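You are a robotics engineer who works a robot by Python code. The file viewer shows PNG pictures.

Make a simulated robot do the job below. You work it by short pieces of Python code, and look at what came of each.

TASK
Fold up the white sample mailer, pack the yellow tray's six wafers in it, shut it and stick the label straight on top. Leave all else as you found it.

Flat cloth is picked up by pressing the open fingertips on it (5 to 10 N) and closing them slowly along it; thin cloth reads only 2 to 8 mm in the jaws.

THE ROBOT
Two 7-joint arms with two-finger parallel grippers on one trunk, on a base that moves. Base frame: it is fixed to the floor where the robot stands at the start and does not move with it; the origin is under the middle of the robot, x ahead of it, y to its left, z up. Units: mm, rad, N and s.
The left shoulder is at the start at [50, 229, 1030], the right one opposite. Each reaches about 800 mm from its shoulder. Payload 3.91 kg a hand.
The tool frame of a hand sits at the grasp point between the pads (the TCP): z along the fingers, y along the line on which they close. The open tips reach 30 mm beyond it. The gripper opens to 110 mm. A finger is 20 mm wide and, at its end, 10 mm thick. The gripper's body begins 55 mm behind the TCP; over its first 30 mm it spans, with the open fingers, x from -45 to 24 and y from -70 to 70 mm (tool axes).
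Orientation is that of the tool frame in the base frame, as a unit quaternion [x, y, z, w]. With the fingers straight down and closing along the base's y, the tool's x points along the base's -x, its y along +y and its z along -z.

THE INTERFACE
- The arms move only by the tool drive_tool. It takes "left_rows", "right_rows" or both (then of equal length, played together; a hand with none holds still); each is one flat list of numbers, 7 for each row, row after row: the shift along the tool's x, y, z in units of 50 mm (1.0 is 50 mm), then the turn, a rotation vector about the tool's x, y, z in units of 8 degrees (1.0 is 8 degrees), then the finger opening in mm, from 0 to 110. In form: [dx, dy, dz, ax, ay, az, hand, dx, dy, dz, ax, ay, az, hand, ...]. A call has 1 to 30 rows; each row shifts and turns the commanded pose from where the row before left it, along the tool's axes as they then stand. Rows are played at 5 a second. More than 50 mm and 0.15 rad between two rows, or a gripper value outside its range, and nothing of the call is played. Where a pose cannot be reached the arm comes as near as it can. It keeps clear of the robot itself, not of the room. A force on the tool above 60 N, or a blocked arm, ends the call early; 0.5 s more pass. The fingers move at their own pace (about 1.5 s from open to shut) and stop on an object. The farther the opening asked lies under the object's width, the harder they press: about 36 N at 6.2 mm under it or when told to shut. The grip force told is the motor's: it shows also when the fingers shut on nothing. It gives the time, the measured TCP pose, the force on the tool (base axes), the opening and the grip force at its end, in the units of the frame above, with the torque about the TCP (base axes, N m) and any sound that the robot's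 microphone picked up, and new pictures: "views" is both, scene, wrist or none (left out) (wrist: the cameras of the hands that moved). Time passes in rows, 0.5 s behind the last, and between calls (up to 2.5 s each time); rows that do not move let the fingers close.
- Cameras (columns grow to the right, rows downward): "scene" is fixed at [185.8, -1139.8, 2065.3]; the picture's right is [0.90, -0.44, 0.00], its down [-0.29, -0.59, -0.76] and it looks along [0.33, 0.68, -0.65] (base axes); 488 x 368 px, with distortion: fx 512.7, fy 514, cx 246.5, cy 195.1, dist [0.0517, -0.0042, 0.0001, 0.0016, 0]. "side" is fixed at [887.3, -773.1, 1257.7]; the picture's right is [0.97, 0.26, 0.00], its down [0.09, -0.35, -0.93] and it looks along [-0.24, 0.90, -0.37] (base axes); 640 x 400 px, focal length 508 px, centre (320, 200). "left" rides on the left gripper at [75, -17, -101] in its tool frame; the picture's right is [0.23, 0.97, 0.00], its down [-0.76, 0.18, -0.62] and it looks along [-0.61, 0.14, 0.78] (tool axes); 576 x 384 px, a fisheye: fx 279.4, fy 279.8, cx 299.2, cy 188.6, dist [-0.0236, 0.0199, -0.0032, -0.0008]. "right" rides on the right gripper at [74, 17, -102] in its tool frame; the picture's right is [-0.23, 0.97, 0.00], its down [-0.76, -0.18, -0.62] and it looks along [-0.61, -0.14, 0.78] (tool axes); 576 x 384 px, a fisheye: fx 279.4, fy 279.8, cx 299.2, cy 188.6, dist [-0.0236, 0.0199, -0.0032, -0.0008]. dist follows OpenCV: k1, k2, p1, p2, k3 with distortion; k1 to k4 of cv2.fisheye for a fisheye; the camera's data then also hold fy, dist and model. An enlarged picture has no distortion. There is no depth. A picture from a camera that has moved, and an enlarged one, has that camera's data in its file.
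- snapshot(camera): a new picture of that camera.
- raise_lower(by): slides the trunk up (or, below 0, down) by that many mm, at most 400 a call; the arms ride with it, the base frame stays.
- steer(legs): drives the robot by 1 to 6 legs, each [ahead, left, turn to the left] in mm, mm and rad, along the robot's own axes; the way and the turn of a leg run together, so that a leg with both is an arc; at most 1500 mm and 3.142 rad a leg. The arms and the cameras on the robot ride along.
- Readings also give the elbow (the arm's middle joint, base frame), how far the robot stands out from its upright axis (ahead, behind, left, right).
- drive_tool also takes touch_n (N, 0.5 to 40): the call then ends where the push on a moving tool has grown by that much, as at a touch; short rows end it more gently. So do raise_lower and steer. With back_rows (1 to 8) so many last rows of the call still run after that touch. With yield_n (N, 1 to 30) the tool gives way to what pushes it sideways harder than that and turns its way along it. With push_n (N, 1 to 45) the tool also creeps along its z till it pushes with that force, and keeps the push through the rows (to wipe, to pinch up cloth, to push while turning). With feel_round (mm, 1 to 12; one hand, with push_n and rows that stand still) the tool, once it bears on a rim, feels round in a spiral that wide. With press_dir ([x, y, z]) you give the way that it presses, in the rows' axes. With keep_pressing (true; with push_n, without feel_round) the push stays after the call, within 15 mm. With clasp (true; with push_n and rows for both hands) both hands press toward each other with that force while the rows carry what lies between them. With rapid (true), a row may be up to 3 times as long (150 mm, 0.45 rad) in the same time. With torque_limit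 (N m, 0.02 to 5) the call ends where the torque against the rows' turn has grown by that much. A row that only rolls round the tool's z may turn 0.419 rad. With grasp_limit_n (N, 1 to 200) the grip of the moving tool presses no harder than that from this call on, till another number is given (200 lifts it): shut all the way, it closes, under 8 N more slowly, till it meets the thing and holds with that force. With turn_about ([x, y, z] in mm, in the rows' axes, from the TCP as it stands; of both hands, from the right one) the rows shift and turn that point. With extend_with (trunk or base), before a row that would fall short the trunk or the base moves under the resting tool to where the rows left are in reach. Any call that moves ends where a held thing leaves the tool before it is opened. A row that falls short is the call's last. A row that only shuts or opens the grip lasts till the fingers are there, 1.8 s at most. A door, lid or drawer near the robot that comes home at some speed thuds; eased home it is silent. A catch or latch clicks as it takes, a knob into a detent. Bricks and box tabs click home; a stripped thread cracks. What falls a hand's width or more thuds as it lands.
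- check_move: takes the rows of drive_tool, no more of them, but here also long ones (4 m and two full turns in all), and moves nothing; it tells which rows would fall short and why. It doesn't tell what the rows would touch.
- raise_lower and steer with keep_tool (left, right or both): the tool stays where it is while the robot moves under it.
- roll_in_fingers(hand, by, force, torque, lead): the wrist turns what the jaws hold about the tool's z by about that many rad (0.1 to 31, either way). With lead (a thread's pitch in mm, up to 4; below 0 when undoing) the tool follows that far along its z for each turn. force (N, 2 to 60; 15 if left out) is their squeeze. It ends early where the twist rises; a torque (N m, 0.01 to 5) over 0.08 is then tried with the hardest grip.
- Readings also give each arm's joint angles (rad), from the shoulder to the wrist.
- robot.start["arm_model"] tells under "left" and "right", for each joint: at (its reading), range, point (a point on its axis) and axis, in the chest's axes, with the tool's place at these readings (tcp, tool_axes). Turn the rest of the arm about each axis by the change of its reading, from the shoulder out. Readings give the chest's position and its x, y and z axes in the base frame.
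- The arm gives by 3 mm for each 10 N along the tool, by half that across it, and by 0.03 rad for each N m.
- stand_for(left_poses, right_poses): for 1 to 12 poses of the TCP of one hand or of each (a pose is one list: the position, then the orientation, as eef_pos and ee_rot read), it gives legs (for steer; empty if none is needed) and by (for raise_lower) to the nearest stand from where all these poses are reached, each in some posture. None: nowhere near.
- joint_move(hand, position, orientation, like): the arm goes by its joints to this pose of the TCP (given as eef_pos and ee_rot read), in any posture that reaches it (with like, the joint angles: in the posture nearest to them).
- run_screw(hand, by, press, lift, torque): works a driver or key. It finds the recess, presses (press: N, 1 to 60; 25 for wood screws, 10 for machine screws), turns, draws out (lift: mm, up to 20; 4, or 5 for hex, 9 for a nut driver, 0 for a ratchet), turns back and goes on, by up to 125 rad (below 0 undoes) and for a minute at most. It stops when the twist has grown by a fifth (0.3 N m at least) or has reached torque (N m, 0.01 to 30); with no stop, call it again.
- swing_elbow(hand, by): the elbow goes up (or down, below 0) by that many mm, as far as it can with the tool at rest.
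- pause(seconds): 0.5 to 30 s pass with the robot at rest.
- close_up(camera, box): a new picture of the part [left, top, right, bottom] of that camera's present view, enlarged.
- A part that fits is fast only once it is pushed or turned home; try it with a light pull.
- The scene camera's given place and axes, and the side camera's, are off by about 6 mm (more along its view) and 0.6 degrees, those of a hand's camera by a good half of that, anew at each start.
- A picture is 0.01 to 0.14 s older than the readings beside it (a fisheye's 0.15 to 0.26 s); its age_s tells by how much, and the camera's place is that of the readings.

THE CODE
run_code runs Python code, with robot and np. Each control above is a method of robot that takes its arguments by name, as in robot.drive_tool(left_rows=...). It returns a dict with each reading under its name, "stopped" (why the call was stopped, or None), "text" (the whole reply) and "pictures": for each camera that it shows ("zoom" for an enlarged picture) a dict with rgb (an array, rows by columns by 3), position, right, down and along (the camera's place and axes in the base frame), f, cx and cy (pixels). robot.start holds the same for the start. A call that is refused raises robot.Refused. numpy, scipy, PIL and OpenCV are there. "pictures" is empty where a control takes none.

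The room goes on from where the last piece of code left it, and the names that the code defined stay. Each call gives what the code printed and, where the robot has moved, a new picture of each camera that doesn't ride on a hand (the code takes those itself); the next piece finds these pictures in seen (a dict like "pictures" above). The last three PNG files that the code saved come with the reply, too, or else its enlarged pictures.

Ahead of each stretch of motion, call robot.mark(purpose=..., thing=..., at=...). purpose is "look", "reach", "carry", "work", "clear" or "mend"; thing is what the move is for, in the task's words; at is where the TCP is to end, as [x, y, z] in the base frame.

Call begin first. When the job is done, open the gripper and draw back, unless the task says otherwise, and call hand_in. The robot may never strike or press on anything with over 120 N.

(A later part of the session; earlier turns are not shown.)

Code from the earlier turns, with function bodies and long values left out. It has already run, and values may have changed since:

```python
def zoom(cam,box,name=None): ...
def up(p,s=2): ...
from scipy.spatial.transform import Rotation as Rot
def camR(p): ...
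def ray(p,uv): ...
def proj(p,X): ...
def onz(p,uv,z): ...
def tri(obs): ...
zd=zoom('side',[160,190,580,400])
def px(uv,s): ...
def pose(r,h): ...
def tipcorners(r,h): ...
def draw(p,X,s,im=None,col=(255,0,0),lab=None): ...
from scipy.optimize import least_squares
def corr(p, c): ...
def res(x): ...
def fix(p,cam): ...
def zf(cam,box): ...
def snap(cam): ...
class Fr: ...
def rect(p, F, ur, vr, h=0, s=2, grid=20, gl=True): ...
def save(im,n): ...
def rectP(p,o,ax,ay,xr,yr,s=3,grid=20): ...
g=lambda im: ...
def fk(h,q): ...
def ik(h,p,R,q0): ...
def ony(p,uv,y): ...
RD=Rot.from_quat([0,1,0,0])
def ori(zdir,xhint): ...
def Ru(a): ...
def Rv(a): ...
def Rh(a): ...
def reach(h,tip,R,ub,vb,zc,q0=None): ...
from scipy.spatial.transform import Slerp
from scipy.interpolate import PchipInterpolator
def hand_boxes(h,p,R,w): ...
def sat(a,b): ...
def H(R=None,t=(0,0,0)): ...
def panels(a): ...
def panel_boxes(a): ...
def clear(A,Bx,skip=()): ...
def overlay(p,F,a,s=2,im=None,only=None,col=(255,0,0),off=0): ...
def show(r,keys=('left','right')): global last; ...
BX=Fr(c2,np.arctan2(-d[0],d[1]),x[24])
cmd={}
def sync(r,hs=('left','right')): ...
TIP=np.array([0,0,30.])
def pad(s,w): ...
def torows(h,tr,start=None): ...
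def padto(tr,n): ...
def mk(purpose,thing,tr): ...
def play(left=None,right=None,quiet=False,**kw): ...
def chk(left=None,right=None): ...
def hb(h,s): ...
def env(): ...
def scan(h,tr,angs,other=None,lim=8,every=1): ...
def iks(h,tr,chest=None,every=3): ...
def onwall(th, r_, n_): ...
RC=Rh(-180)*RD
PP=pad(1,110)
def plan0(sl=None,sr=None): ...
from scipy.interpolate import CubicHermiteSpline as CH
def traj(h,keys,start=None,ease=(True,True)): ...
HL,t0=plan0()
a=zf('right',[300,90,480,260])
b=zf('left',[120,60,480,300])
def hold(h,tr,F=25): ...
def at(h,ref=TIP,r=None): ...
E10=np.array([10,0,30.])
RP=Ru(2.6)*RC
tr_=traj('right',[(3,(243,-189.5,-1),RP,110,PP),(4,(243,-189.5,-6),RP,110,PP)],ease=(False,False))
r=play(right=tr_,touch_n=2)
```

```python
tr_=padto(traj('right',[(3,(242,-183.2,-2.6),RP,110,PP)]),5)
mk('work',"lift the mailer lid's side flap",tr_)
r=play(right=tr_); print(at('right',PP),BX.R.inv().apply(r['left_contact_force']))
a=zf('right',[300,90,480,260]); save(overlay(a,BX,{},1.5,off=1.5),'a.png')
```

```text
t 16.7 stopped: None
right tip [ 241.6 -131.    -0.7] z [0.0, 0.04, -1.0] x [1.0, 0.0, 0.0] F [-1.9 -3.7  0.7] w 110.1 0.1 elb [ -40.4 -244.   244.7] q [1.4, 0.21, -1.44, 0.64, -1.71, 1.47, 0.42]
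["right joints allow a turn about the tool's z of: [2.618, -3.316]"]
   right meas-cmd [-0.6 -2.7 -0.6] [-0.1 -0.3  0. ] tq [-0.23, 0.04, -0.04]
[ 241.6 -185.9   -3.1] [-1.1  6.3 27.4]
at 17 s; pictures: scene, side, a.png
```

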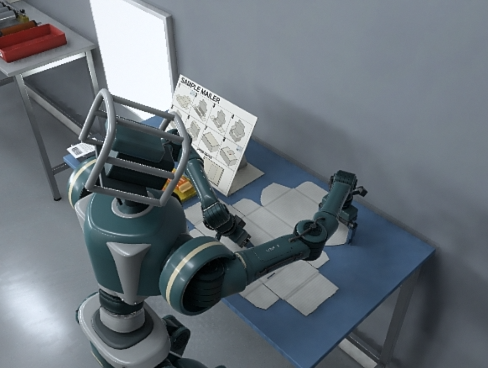

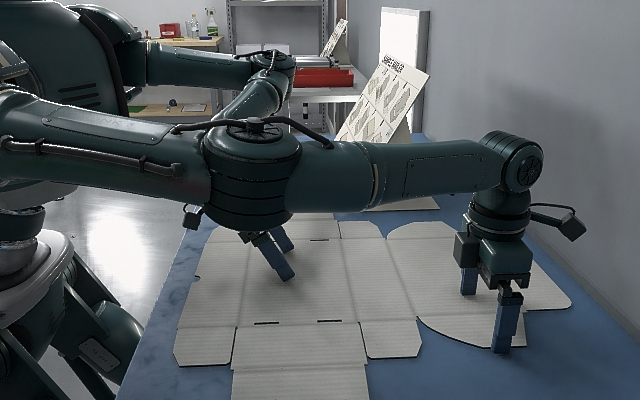

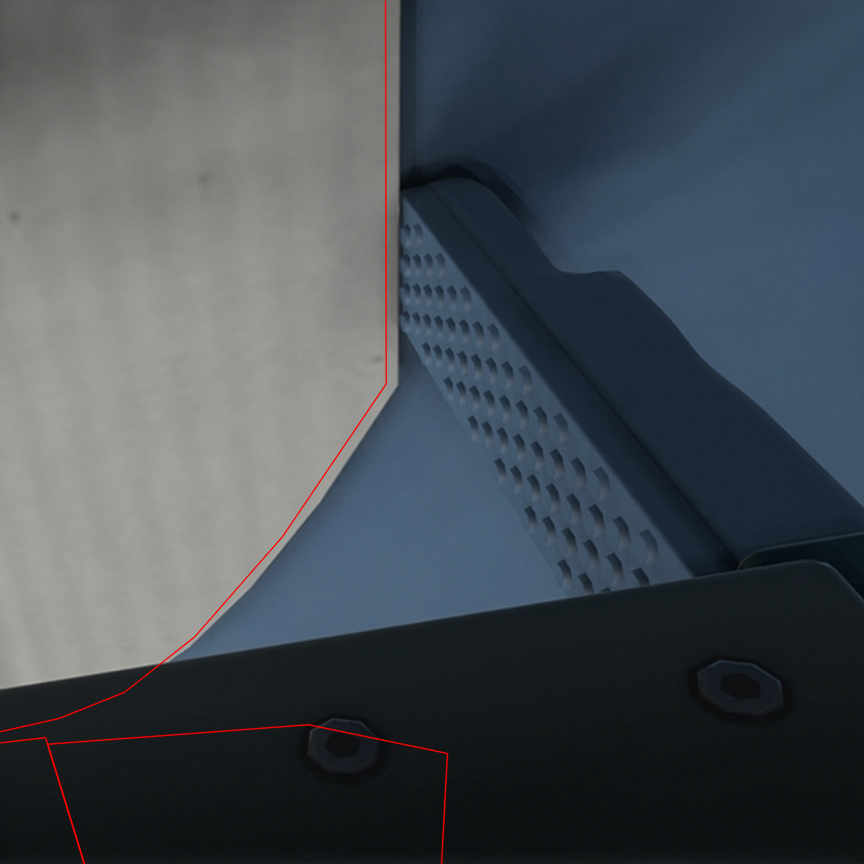

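```python
def arcR(th,hv,r_,n_=-1.1,s=-1):   # panel hinged along u at v=hv, lying toward s*v: point (v,h)
    t_=np.radians(th); return hv+s*(r_*np.cos(t_)-n_*np.sin(t_)), -1.5+r_*np.sin(t_)+n_*np.cos(t_)
ks=[(1,(242,)+arcR(t_,-114,68.6),Ru(2.6+t_*0.25)*RC,110,PP) for t_ in [1.5,4,7,10.5,14.5,19,24,29,34,39,44,48,50]]
tr_=traj('right',ks); tr_=padto(tr_,len(tr_)+1)
mk('work',"lift the mailer lid's side flap",tr_)
r=play(right=tr_); print(at('right',PP),BX.R.inv().apply(r['left_contact_force']))
a=zf('right',[260,70,500,280]); save(overlay(a,BX,dict(flapR=50),1.5,off=1.5),'a.png')
b=zf('side',[380,220,600,380]); save(overlay(b,BX,dict(flapR=50),2,off=0),'b.png')
```

```text
t 20.4 stopped: None
right tip [ 242.6 -106.6   62.7] z [0.0, 0.26, -0.97] x [1.0, 0.01, 0.01] F [-0.3 -0.6 -0.3] w 110.1 0.0 elb [ -40.1 -265.1  264.7] q [1.45, 0.28, -1.32, 0.72, -1.57, 1.52, 0.4]
["right joints allow a turn about the tool's z of: [2.618, -3.316]"]
   right meas-cmd [ 0.5 -0.8 -2. ] [ 0.1 -0.4  0.5] tq [0.02, 0.03, 0.0]
[ 243.2 -159.7   48.2] [-1.9  5.8 27. ]
at 20 s; pictures: scene, side, a.png, b.png
```

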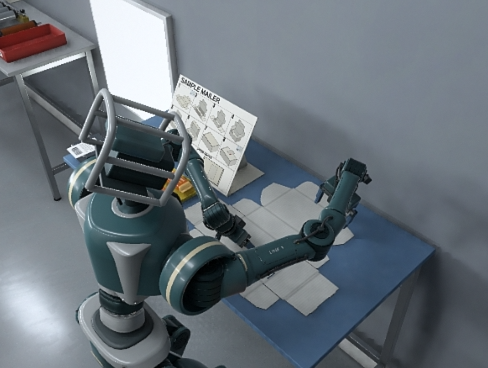

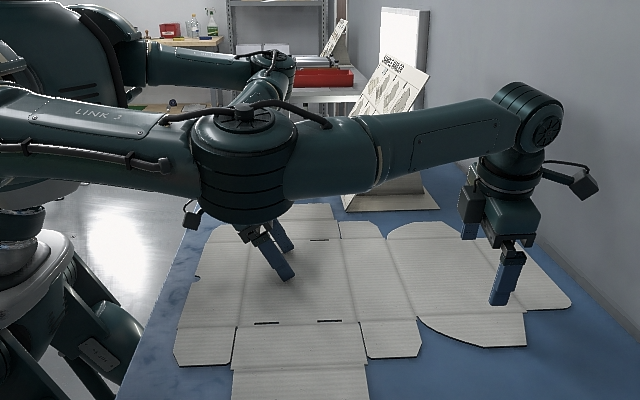

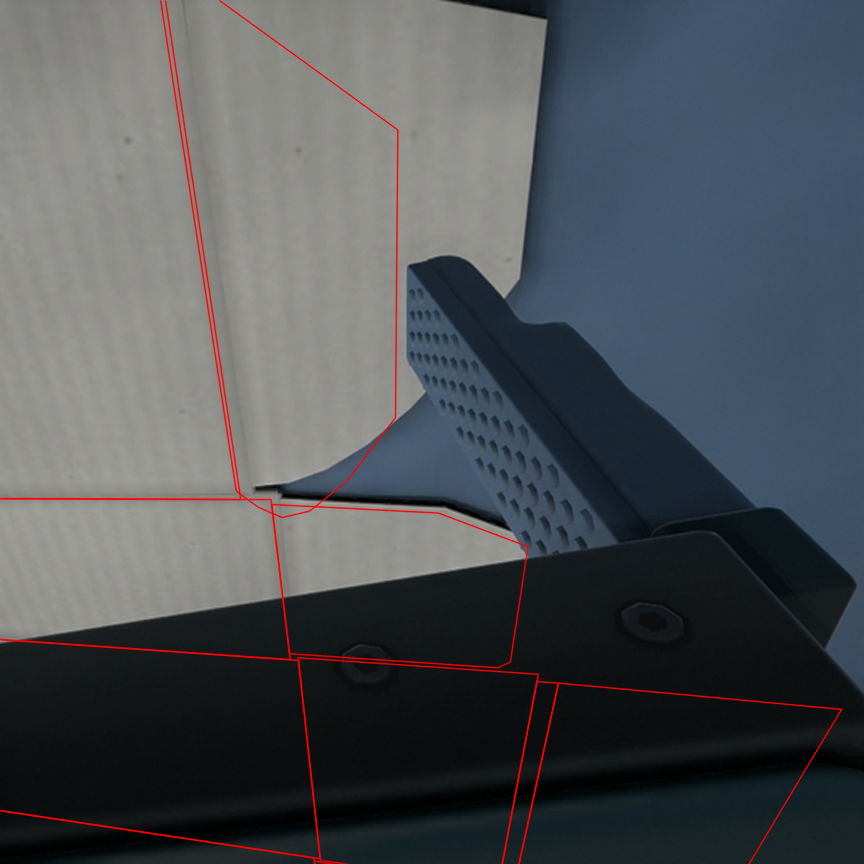

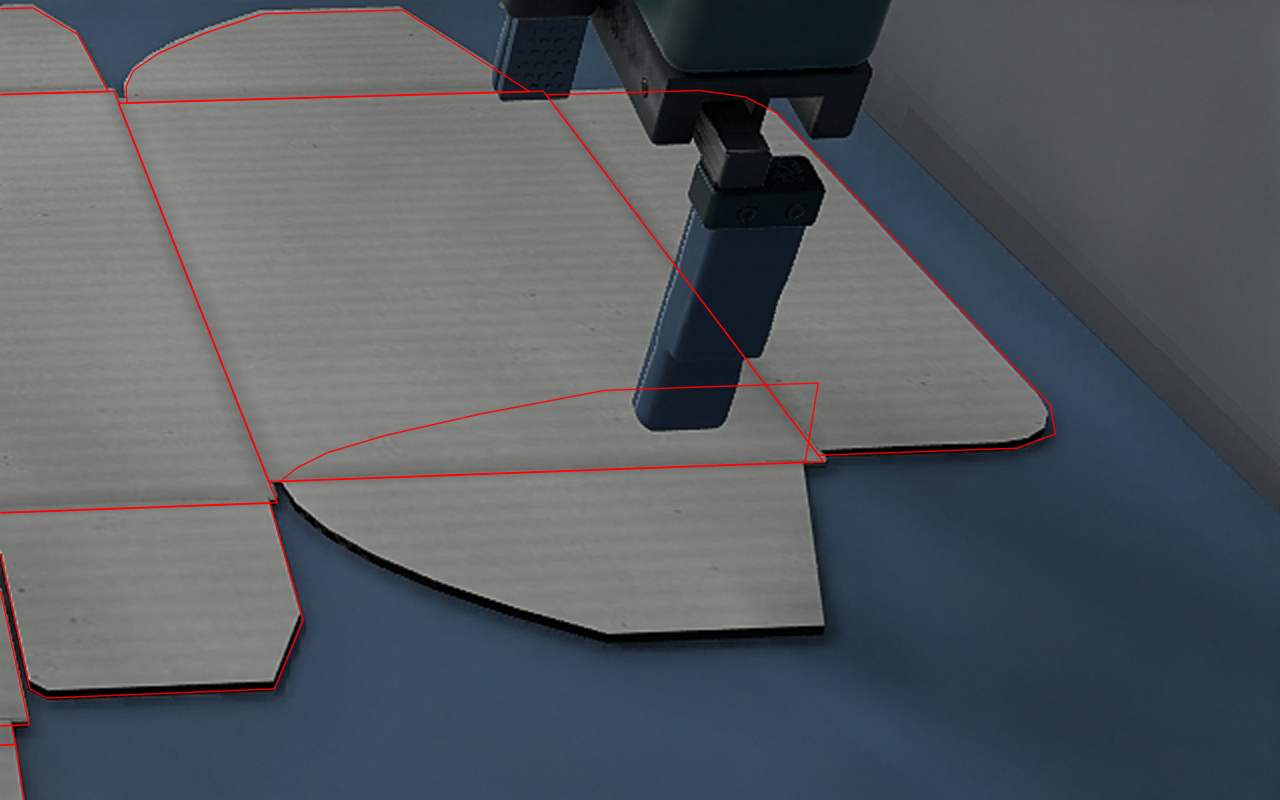

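```python
b=zf('side',[410,300,540,360]); b0=fix(zd,'side')
i1=rect(b,BX,(140,330),(-210,-100),s=5,grid=10); i0=rect(b0,BX,(140,330),(-210,-100),s=5,grid=10)
save(np.hstack([i0,i1]),'a.png')
r=robot.snapshot(camera='right'); print(r.keys()); print(r['text'])
```

```text
dict_keys(['stopped', 'text', 'taken', 'pictures'])
taken
at 20 s; pictures: a.png
```

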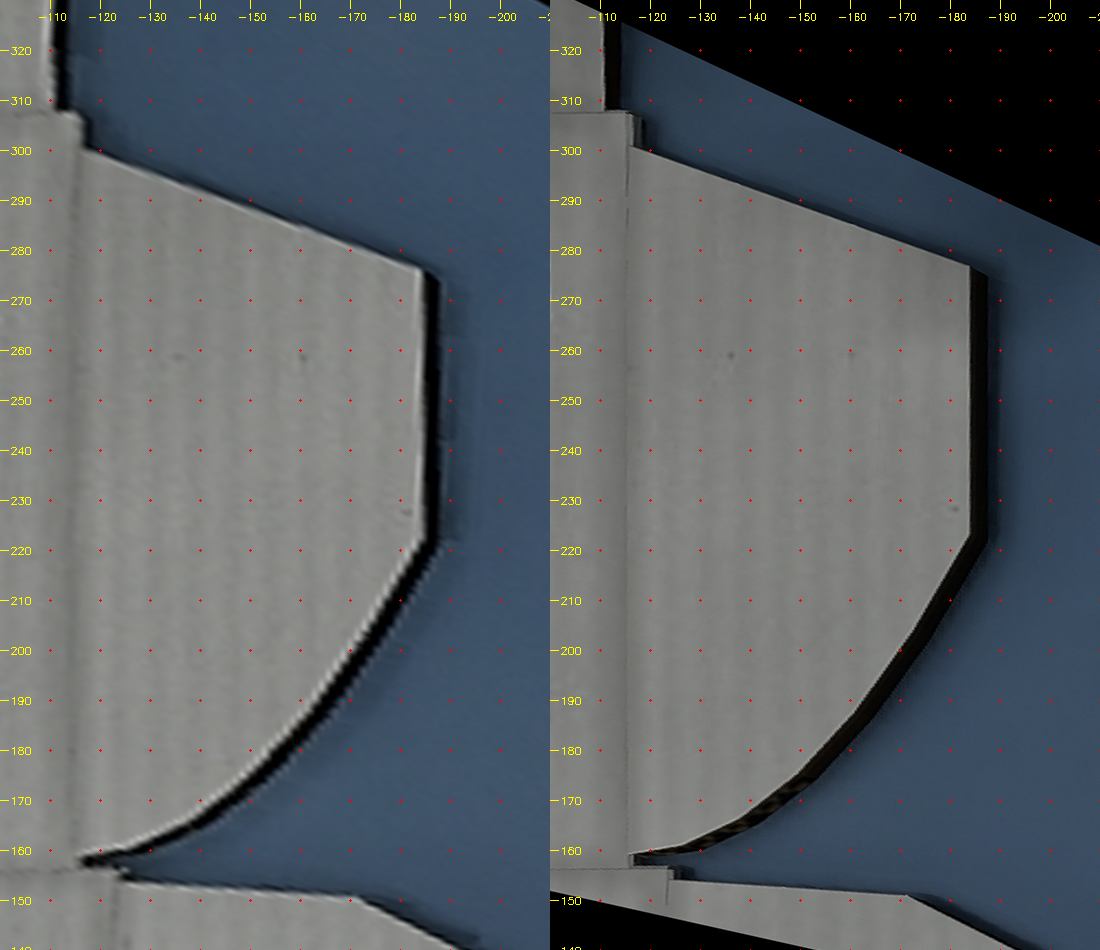

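```python
sync(last,['right'])
tr_=traj('right',[(4,(243,-186,18),Ru(6)*RC,110,PP),(4,(243,-188.5,-2.8),RP,110,PP)]); tr_=padto(tr_,9)
mk('mend',"mailer lid's side flap",tr_)
r=play(right=tr_); print(at('right',PP))
def rel(h,steps,w=None,rots=None,ref=TIP):
    p,R,w0=cmd[h]; out=[]; q=p+R.apply(ref)
    for i,s in enumerate(steps):
        q=q+BX.R.apply(s)
        if rots is not None: R=BX.R*rots[i]*BX.R.inv()*R
        out.append((q-R.apply(ref),R,w0 if w is None else w))
    return out
def pdir(h,d): return [float(v_) for v_ in cmd[h][1].inv().apply(BX.R.apply(np.array(d,float)/np.linalg.norm(d)))]
tr_=rel('right',[(0,2,0),(0,1,0),(0,0,0),(0,0,0),(0,0,1),(0,0,2),(0,.1,3),(0,.3,4),(0,.7,4),(0,.9,4),(0,0,0)])
mk('work',"lift the mailer lid's side flap",tr_)
r=play(right=tr_,push_n=7,press_dir=pdir('right',(0,1,0))); print(at('right',PP),BX.R.inv().apply(r['left_contact_force']))
a=zf('right',[300,90,480,260]); save(overlay(a,BX,dict(flapR=15),1.5,off=1.5),'a.png')
b=zf('side',[380,220,600,380]); save(overlay(b,BX,dict(flapR=15),2,off=0),'b.png')
```

```text
t 22.4 stopped: None
right tip [ 243.4 -133.6    1. ] z [0.0, 0.05, -1.0] x [1.0, 0.0, 0.0] F [1.2 0.1 1.9] w 110.0 0.0 elb [ -40.3 -243.4  246.2] q [1.4, 0.21, -1.44, 0.62, -1.7, 1.47, 0.4]
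["right joints allow a turn about the tool's z of: [2.618, -3.316]"]
   right meas-cmd [ 0.3 -0.2  1.3] [ 0.3 -0.1  0.1] tq [-0.05, -0.0, 0.04]
[ 243.5 -188.6   -1.7]
t 24.8 stopped: None
right tip [ 244.6 -127.2   14.9] z [-0.0, 0.04, -1.0] x [1.0, -0.0, -0.0] F [ 0.9 -6.  -0.5] w 110.1 0.0 elb [ -36.6 -236.6  253.5] q [1.43, 0.2, -1.44, 0.62, -1.7, 1.51, 0.42]
["right joints allow a turn about the tool's z of: [2.618, -3.316]"]
   right meas-cmd [0. 0. 0.] [0. 0. 0.] tq [-0.16, -0.04, 0.1]
[ 244.5 -182.1   12.8] [-2.1  6.4 27. ]
at 25 s; pictures: scene, side, a.png, b.png
```

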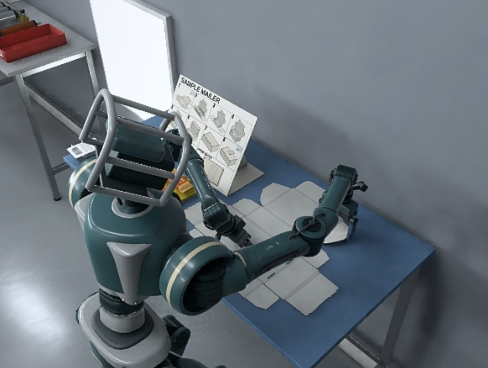

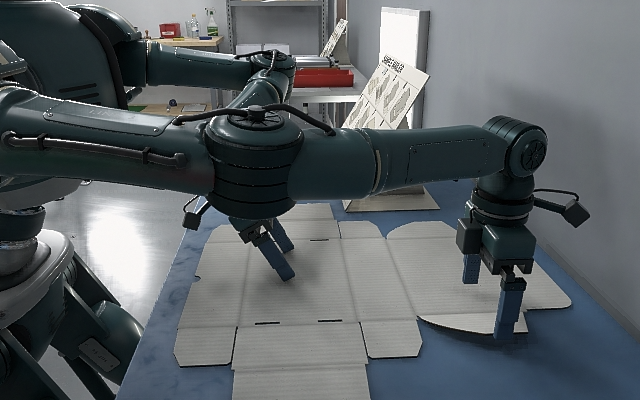

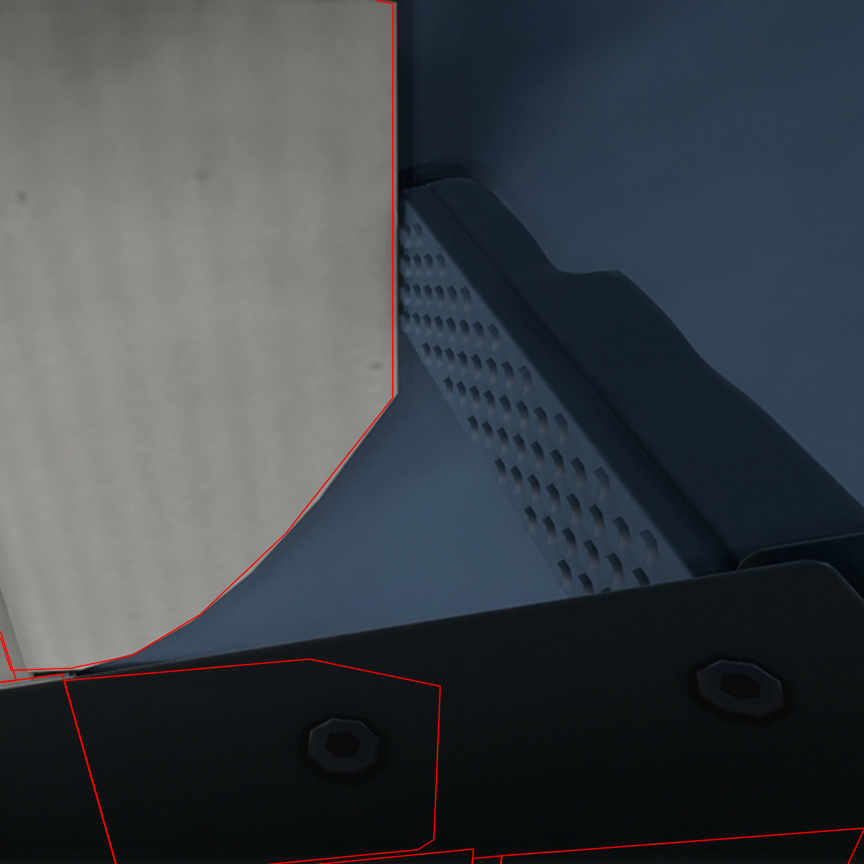

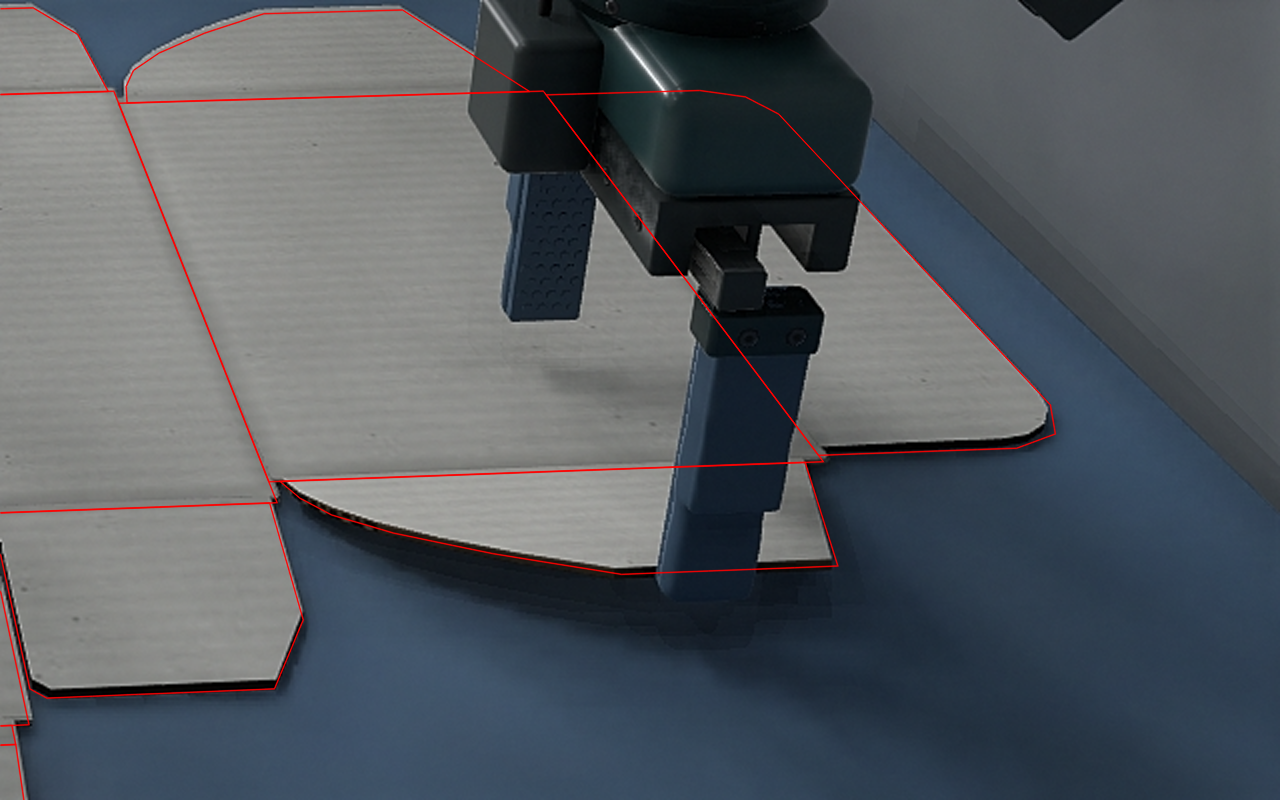

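```python
def arcsteps(angs,r_,s=-1,axis='v'):
    P=np.array([[s*r_*np.cos(np.radians(t_)),r_*np.sin(np.radians(t_))] for t_ in angs]); D=np.diff(P,axis=0)
    return [((0,a_,b_) if axis=='v' else (a_,0,b_)) for a_,b_ in D]
tr_=rel('right',arcsteps([14,16,19,23,27,31,35,39,43,47,50,52,52],70))
mk('work',"lift the mailer lid's side flap",tr_)
r=play(right=tr_,push_n=8,press_dir=pdir('right',(0,np.cos(.55),-np.sin(.55)))); print(at('right',PP),BX.R.inv().apply(r['left_contact_force']))
a=zf('right',[280,70,500,280]); save(overlay(a,BX,dict(flapR=52),1.5,off=1.5),'a.png')
b=zf('side',[380,220,600,380]); save(overlay(b,BX,dict(flapR=52),2,off=0),'b.png')
```

```text
t 27.6 stopped: None
right tip [243.8 -96.9  54.6] z [-0.01, 0.04, -1.0] x [1.0, -0.0, -0.01] F [ 0.7 -3.2  2.1] w 110.1 0.0 elb [ -34.6 -220.9  273.9] q [1.49, 0.14, -1.43, 0.61, -1.68, 1.57, 0.46]
["right joints allow a turn about the tool's z of: [2.443, -3.316]"]
   right meas-cmd [0. 0. 0.] [0. 0. 0.] tq [-0.18, 0.03, 0.06]
[ 243.6 -151.9   52.5] [-1.8  5.  27.3]
at 28 s; pictures: scene, side, a.png, b.png
```

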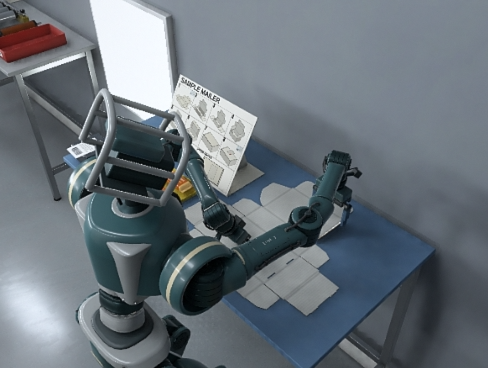

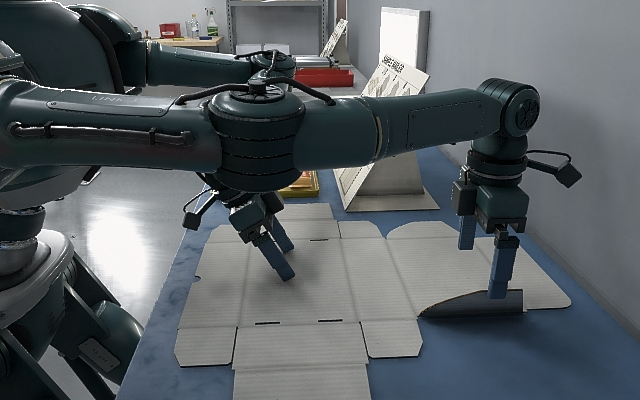

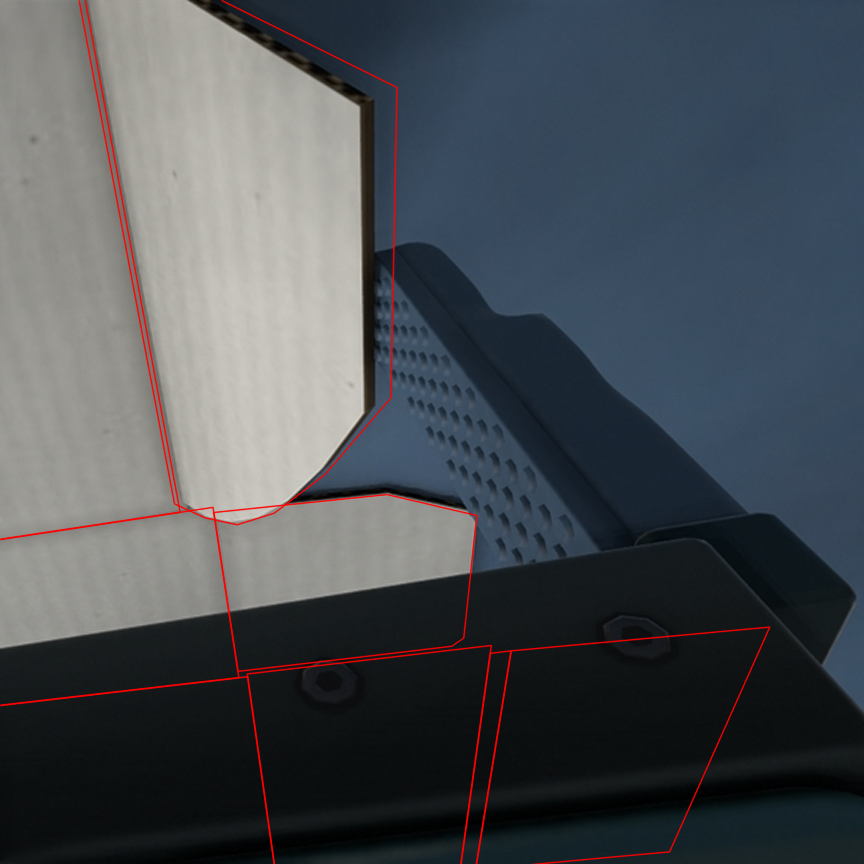

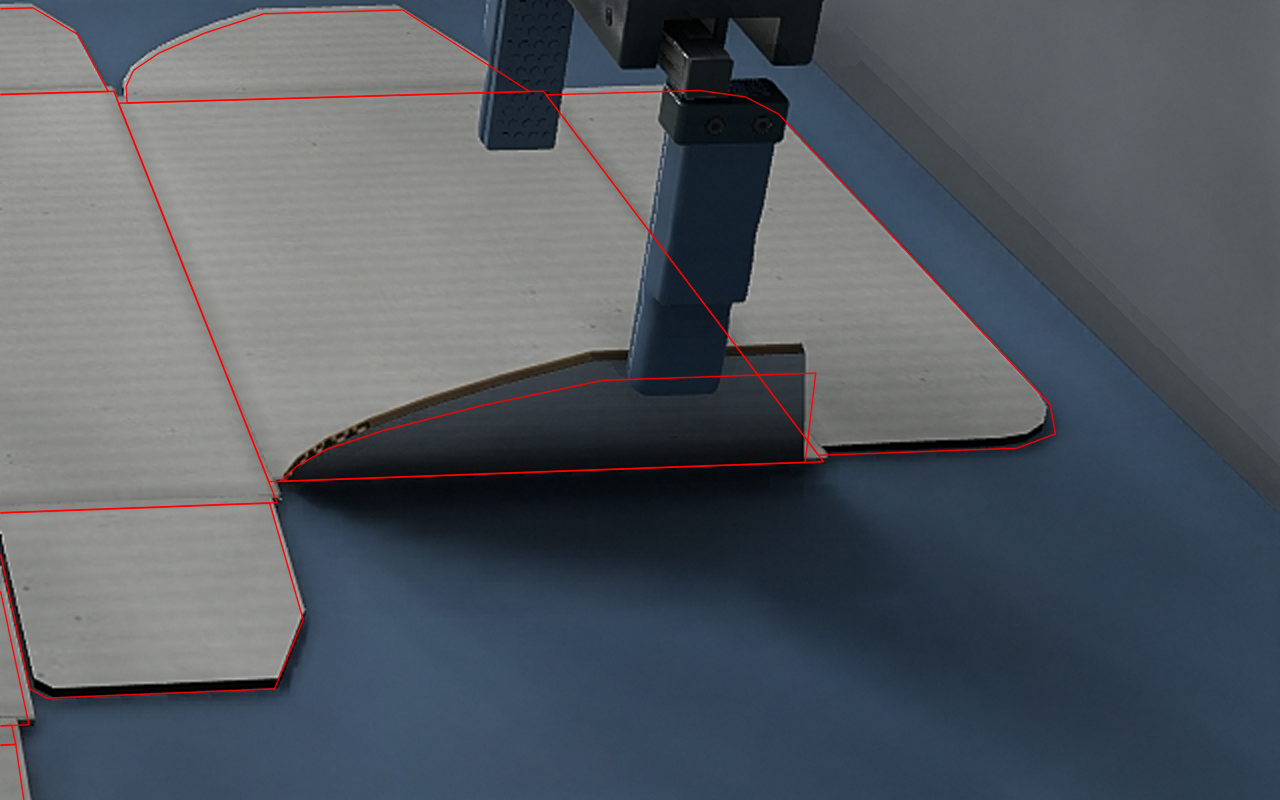

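```python
def fitang(obs,name,a0,pt,keys=None,F=None):
    # obs: [(picture, px)], pt: point in the panel's frame
    F=F or BX; keys=keys or [name]
    def f(x_):
        a_=dict(a0); a_.update(dict(zip(keys,x_))); M=panels(a_)[name][0]
        return np.concatenate([proj(p_,F.w((M@np.r_[pt,1])[:3]))[0]-uv for p_,uv in obs])
    s=least_squares(f,[a0.get(k,45) for k in keys]); return np.round(s.x,1),np.round(s.fun,1)
print(fitang([(b,px((803,346),2))],'flapR',dict(flapR=55),(70.5,121,0)))
RS=Ru(76)*RC
tr_=traj('right',[(4,(238,-176,45),Ru(25)*RC,110,PP),(4,(220,-197,28),Ru(52)*RC,110,PP),(4,(198,-194,10),RS,110,PP)])
chk(right=tr_); scan('right',tr_,dict(flapR=30))
mk('reach',"under the mailer's lid",tr_)
r=play(right=tr_); print(at('right',PP))
a=zf('right',[180,40,540,300]); save(overlay(a,BX,dict(flapR=30),1.5,off=0),'a.png')
b=zf('scene',[270,190,370,270]); save(overlay(b,BX,dict(flapR=30),2.4,off=0),'b.png')
```

```text
(array([58.2]), array([ 0.8, -0.2]))
every row is in reach
10 [(7.3, 'f+', 'table')]
11 [(3.9, 'f+', 'table'), (6.3, 'F+', 'table')]
t 30.6 stopped: None
right tip [ 199.5 -179.5   61.4] z [0.0, 0.97, -0.23] x [1.0, 0.0, 0.01] F [-0.   0.2  0.1] w 110.1 0.1 elb [ -90.2 -332.1  175.8] q [1.08, 0.5, -0.81, 0.46, -0.89, 1.67, -0.21]
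["right joints allow a turn about the tool's z of: [3.316, -2.793]"]
   right meas-cmd [ 1.5  1.1 -2.2] [ 0.5 -0.3  0. ] tq [-0.01, 0.0, -0.04]
[ 199.8 -192.4    7.9]
at 31 s; pictures: scene, side, a.png, b.png
```

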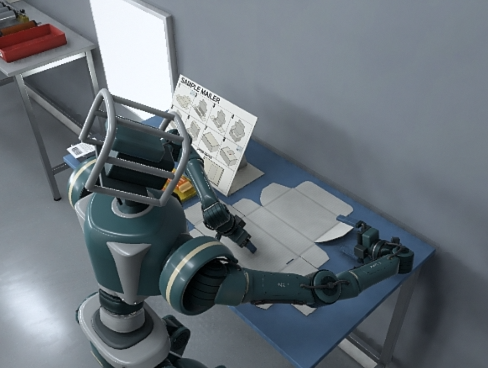

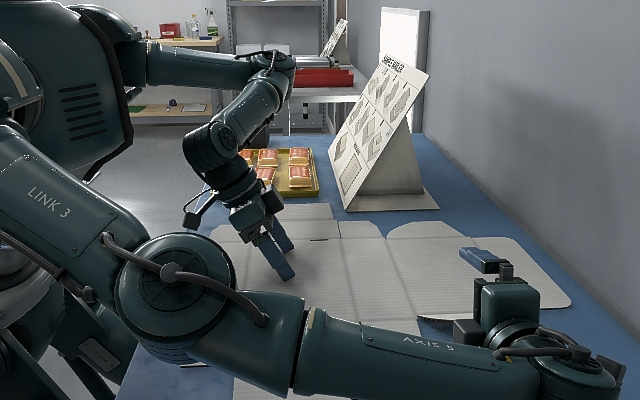

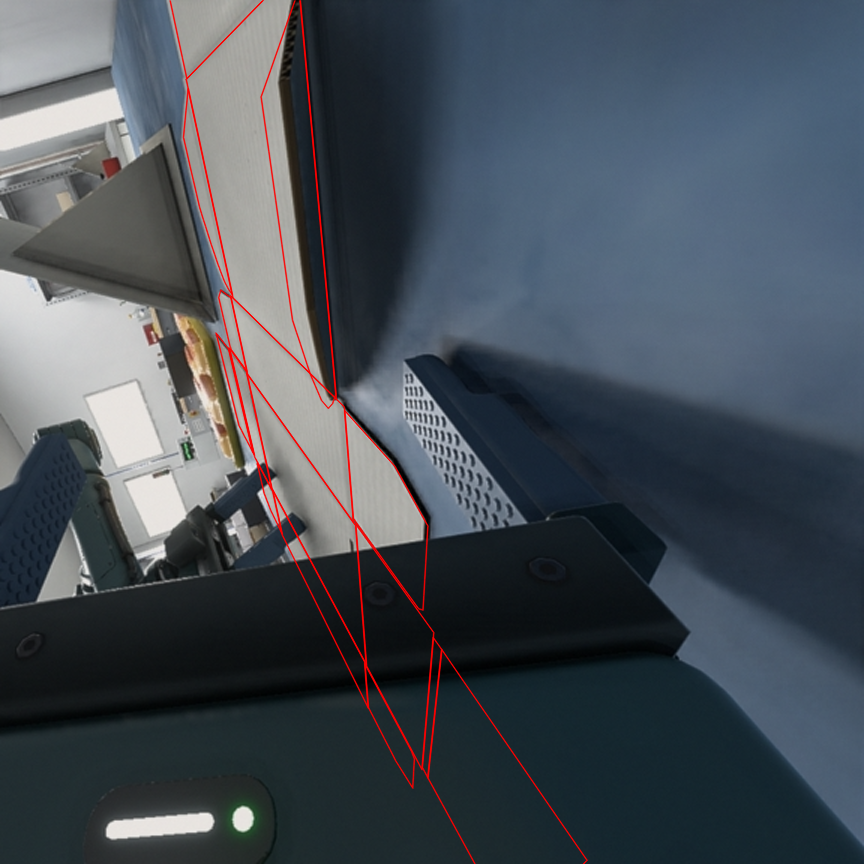

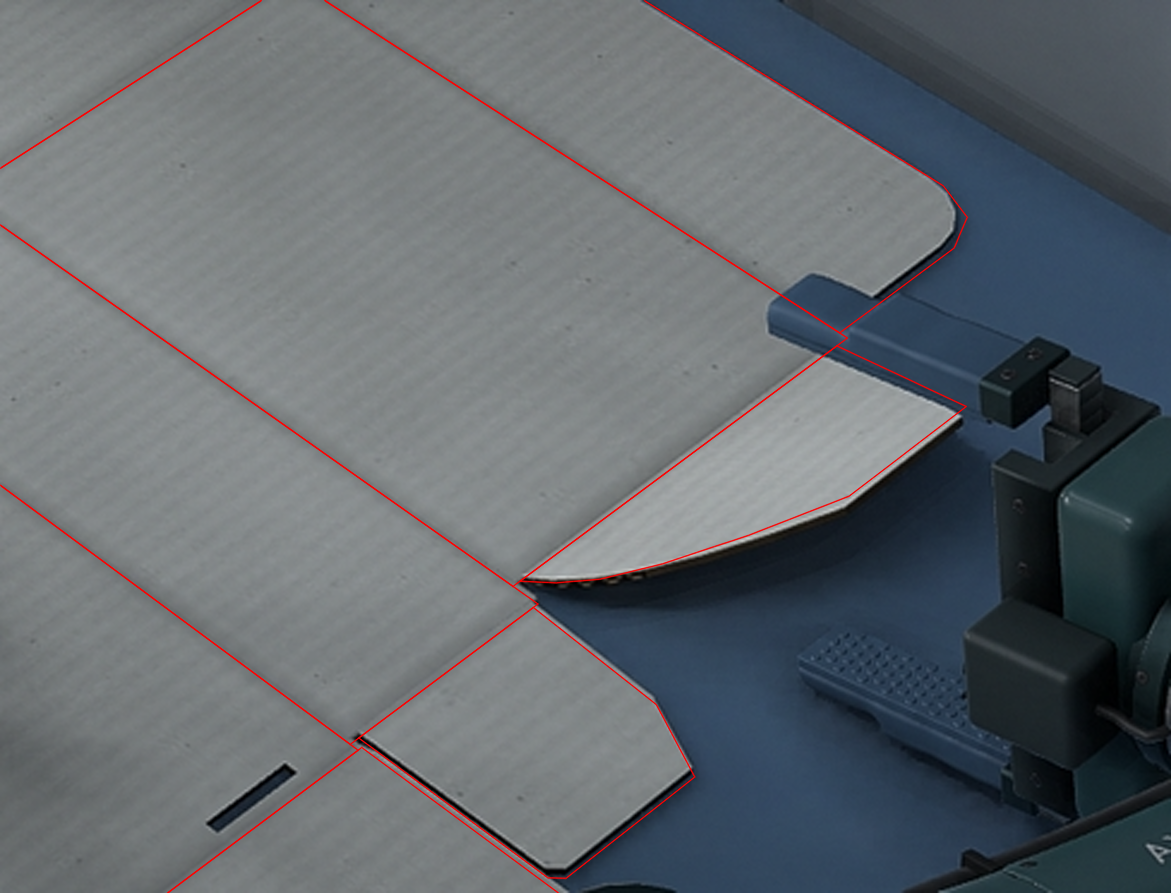

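```python
print(fitang([(b,px((962,421),2.4))],'flapR',dict(flapR=25),(70.5,120,0)))
PC=PP+[-10,0,0]   # hinge-side corner of the pad's tip
def backkey(n,th_,v_=-135):
    u_,h_=onwall(th_,103,10); f=min(1,max(0,th_)/110)
    return (n,(u_,v_,h_),Rv(-th_*0.88)*Rh(-24*f)*RS,110,PC)
angs=[1,5,11,18,26,34,42,50,58,66,74,82,90,98,106,113,119,122]
ks=[(4,(182,-143,9.3),RS,110,PC)]+[backkey(1,t_) for t_ in angs]
tr_=traj('right',ks); chk(right=tr_); iks('right',tr_,every=3)
for i in (8,14,21):
    print(i,[q for q in clear(hb('right',tr_[i]),panel_boxes(dict(back=angs[i-4],flapR=29,lid=3))+env()) if q[0]<15][:8])
print(clear(hb('left',cmd['left']),panel_boxes(dict(back=122,flapR=29,lid=8)))[:8])
print(clear(hb('left',cmd['left']),hb('right',tr_[-1]))[:3]); print((BX.R.inv()*tr_[-1][1]).apply([0,0,1]))
```

```text
(array([26.4]), array([ 0.7, -0.2]))
every row is in reach
0 [1.05, 0.52, -0.81, 0.55, -0.89, 1.63, -0.16] 0.0 elbow [ -97.  -338.8  171. ]
3 [0.98, 0.54, -0.8, 0.76, -0.89, 1.5, -0.07] 0.0 elbow [-108.  -342.3  154.7]
6 [0.87, 0.65, -0.74, 1.07, -0.89, 1.32, -0.09] 0.0 elbow [-139.6 -372.7  141. ]
9 [0.61, 0.8, -0.56, 1.49, -0.88, 1.05, -0.28] 0.0 elbow [-200.8 -410.7  121.8]
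12 [0.26, 0.8, -0.28, 1.77, -0.85, 0.91, -0.63] 0.0 elbow [-267.9 -415.5   88.8]
15 [-0.03, 0.63, -0.04, 1.87, -0.8, 1.0, -1.09] 0.0 elbow [-330.6 -377.9   43.7]
18 [-0.15, 0.43, 0.05, 1.8, -0.73, 1.27, -1.57] 0.0 elbow [-365.3 -326.9   14.3]
21 [-0.15, 0.36, 0.06, 1.68, -0.73, 1.48, -1.86] 0.0 elbow [-366.8 -307.     6. ]
21 [-0.15, 0.36, 0.06, 1.68, -0.73, 1.48, -1.86] 0.0 elbow [-366.8 -307.     6. ]
8 [(1.0, 'f+', 'flapR'), (1.9, 'f+', 'flapR'), (8.2, 'F+', 'flapR'), (9.3, 'f+', 'flapR'), (10.8, 'F+', 'flapR'), (14.7, 'F+', 'flapR')]
14 [(1.0, 'f+', 'flapR'), (1.7, 'f+', 'flapR'), (6.9, 'F+', 'flapR'), (11.2, 'f+', 'flapR'), (12.7, 'F+', 'earRB'), (13.1, 'F+', 'flapR')]
21 [(-73.9, 'knuckle', 'table'), (-45.3, 'wrist', 'table'), (-45.0, 'wrist', 'inR'), (-19.0, 'motor', 'table'), (-18.8, 'motor', 'topR'), (-18.3, 'motor', 'inR'), (-15.8, 'motor', 'outR'), (-10.4, 'body', 'table')]
[(-14.3, 'knuckle', 'tuck'), (-1.3, 'f+', 'base'), (-1.2, 'f-', 'base'), (0.4, 'wrist', 'tuck'), (2.7, 'wrist', 'lid'), (5.9, 'knuckle', 'lid'), (6.5, 'motor', 'lid'), (23.9, 'F+', 'base')]
[]
[0.1 0.9 0.4]
at 31 s; pictures: scene, side
```

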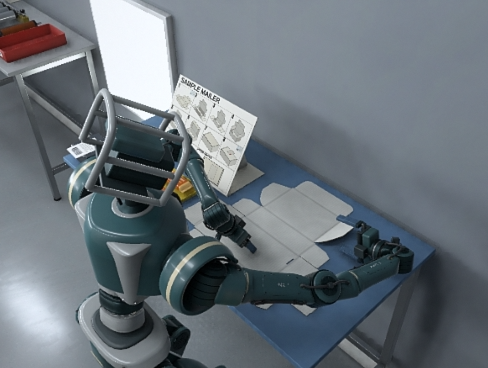

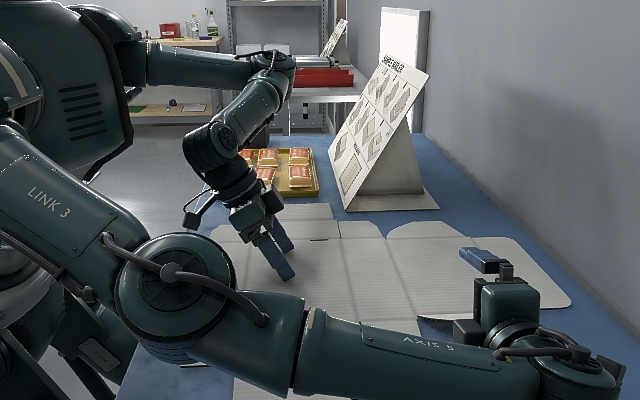

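```python
def backkey(n,th_,v_=-135):
    u_,h_=onwall(th_,103,10); f=min(1,max(0,th_)/100)
    return (n,(u_,v_,h_),Rv(-th_*0.88)*Rh(24*f)*RS,110,PC)
ks=[(4,(182,-143,9.3),RS,110,PC)]+[backkey(1,t_) for t_ in angs]
tr_=traj('right',ks); chk(right=tr_); iks('right',tr_,every=3)
for i in (8,14,21):
    print(i,[q for q in clear(hb('right',tr_[i]),panel_boxes(dict(back=angs[i-4],flapR=31,lid=3))+env()) if q[0]<15][:8])
print(clear(hb('left',cmd['left']),hb('right',tr_[-1]))[:3]); print((BX.R.inv()*tr_[-1][1]).apply([0,0,1])); _=torows('right',tr_)
```

```text
every row is in reach
0 [1.05, 0.52, -0.81, 0.55, -0.89, 1.63, -0.16] 0.0 elbow [ -97.  -338.8  171.1]
3 [0.98, 0.54, -0.8, 0.76, -0.89, 1.5, -0.07] 0.0 elbow [-108.  -342.3  154.7]
6 [0.93, 0.6, -0.77, 0.96, -0.89, 1.43, -0.14] 0.0 elbow [-123.3 -360.   149.6]
9 [0.83, 0.73, -0.69, 1.29, -0.92, 1.35, -0.33] 0.0 elbow [-156.7 -394.6  146.1]
12 [0.68, 0.88, -0.58, 1.63, -0.98, 1.23, -0.54] 0.0 elbow [-201.3 -428.6  146.1]
15 [0.44, 1.04, -0.45, 1.94, -1.05, 1.04, -0.81] 0.0 elbow [-258.  -459.6  154.9]
18 [-0.01, 1.14, -0.2, 2.19, -1.14, 0.79, -1.17] 0.0 elbow [-325.4 -476.2  162.5]
21 [-0.33, 1.02, -0.02, 2.24, -1.19, 0.72, -1.53] 0.0 elbow [-378.5 -459.   133.9]
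21 [-0.33, 1.02, -0.02, 2.24, -1.19, 0.72, -1.53] 0.0 elbow [-378.5 -459.   133.9]
8 [(1.8, 'f+', 'flapR'), (2.8, 'f+', 'flapR'), (10.3, 'f+', 'flapR'), (11.2, 'F+', 'flapR'), (11.2, 'F+', 'flapR')]
14 [(1.8, 'f+', 'flapR'), (2.9, 'f+', 'flapR'), (11.2, 'f+', 'flapR'), (11.6, 'F+', 'flapR'), (11.6, 'F+', 'flapR')]
21 [(1.8, 'f+', 'flapR'), (3.1, 'f+', 'flapR'), (12.3, 'f+', 'flapR'), (12.6, 'F+', 'flapR'), (12.7, 'F+', 'flapR'), (12.9, 'f+', 'lid'), (13.4, 'body', 'flapR'), (13.8, 'F+', 'flapR')]
[]
[ 0.3  0.9 -0.3]
at 31 s; pictures: scene, side
```

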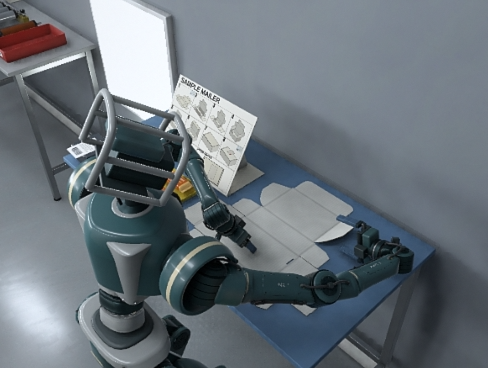

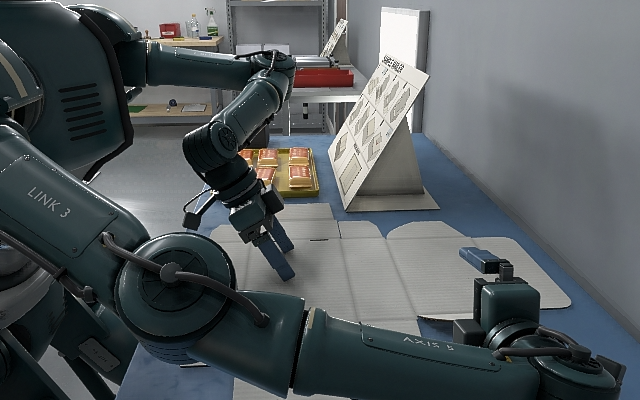

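```python
cmd['right']=(cmd['right'][0]+BX.R.apply([0.8,0.6,-1.3]),)+cmd['right'][1:]
tr_=traj('right',ks)
mk('work',"fold up the mailer's back wall",tr_)
r=play(right=tr_[:12]); print(BX.R.inv().apply(r['left_contact_force']))
b=zf('scene',[200,130,370,290]); save(overlay(b,BX,dict(back=58,flapR=31),2.4,off=0),'b.png')
a=zf('right',[100,40,540,340]); save(overlay(a,BX,dict(back=58,flapR=31),1.5,off=0),'a.png')
```

```text
t 33.6 stopped: None
right tip [ 101.9 -119.4  127.9] z [0.03, 0.95, -0.31] x [0.7, 0.2, 0.68] F [ 0.5 -0.7 -0.4] w 110.1 0.0 elb [-184.6 -417.8  150. ] q [0.73, 0.84, -0.63, 1.53, -0.94, 1.26, -0.48]
["right joints allow a turn about the tool's z of: [3.84, -2.618]"]
   right meas-cmd [-2.2  0.5  0.6] [ 0.4 -0.3 -0.1] tq [0.01, 0.01, 0.03]
[-1.5  3.7 27.6]
at 34 s; pictures: scene, side, b.png, a.png
```

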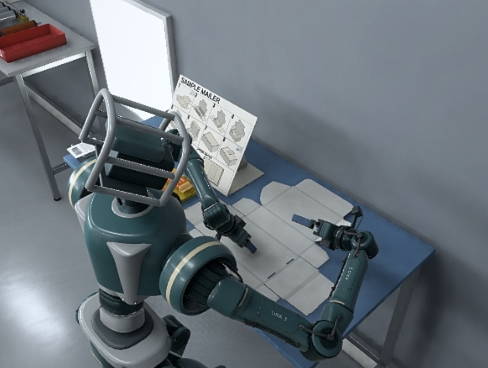

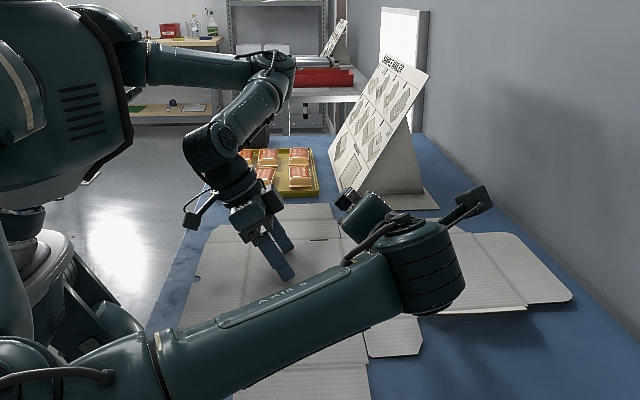

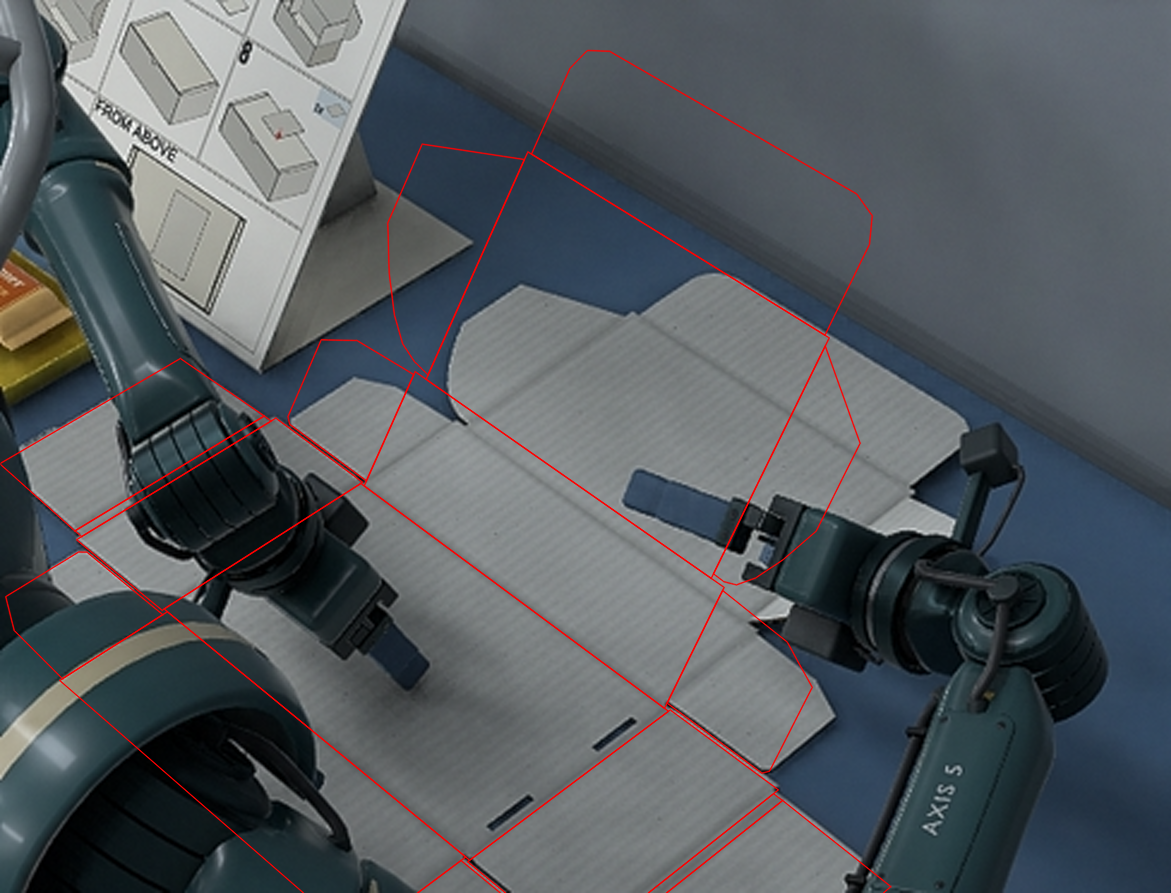

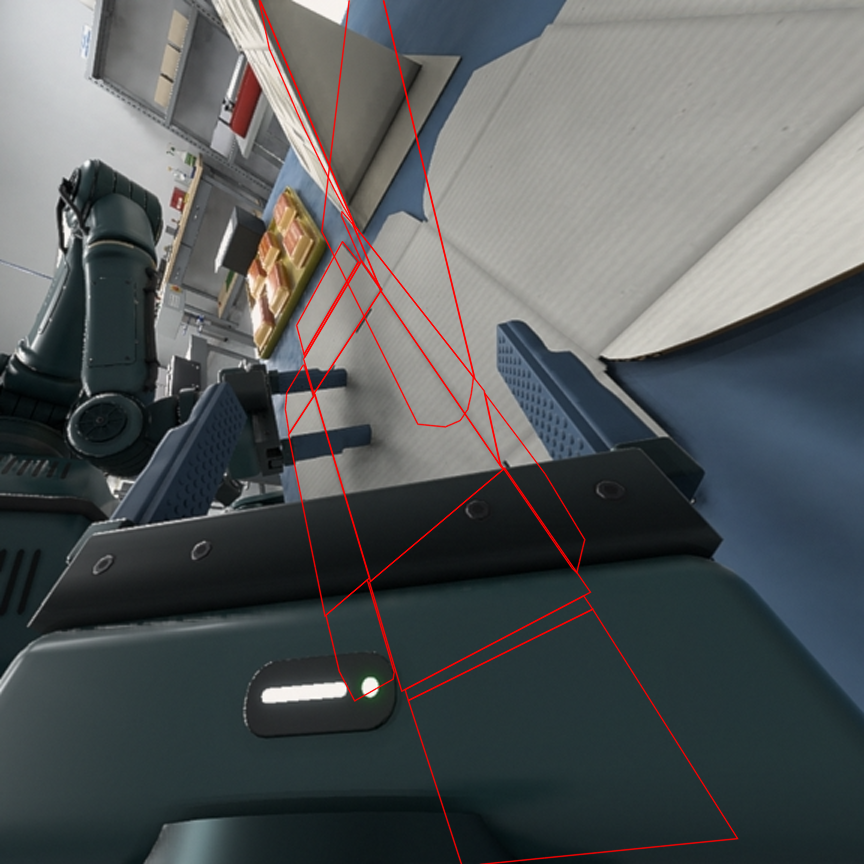

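```python
a=zf('side',[400,215,590,335]); save(overlay(a,BX,dict(flapR=26),2.2,off=0),'a.png')
b=zf('scene',[250,175,360,260]); save(overlay(b,BX,dict(flapR=26),2.6,off=0),'b.png')
c=zf('right',[300,0,576,260]); save(overlay(c,BX,dict(flapR=26),2,off=0),'c.png')
```

```text
at 34 s; pictures: a.png, b.png, c.png
```

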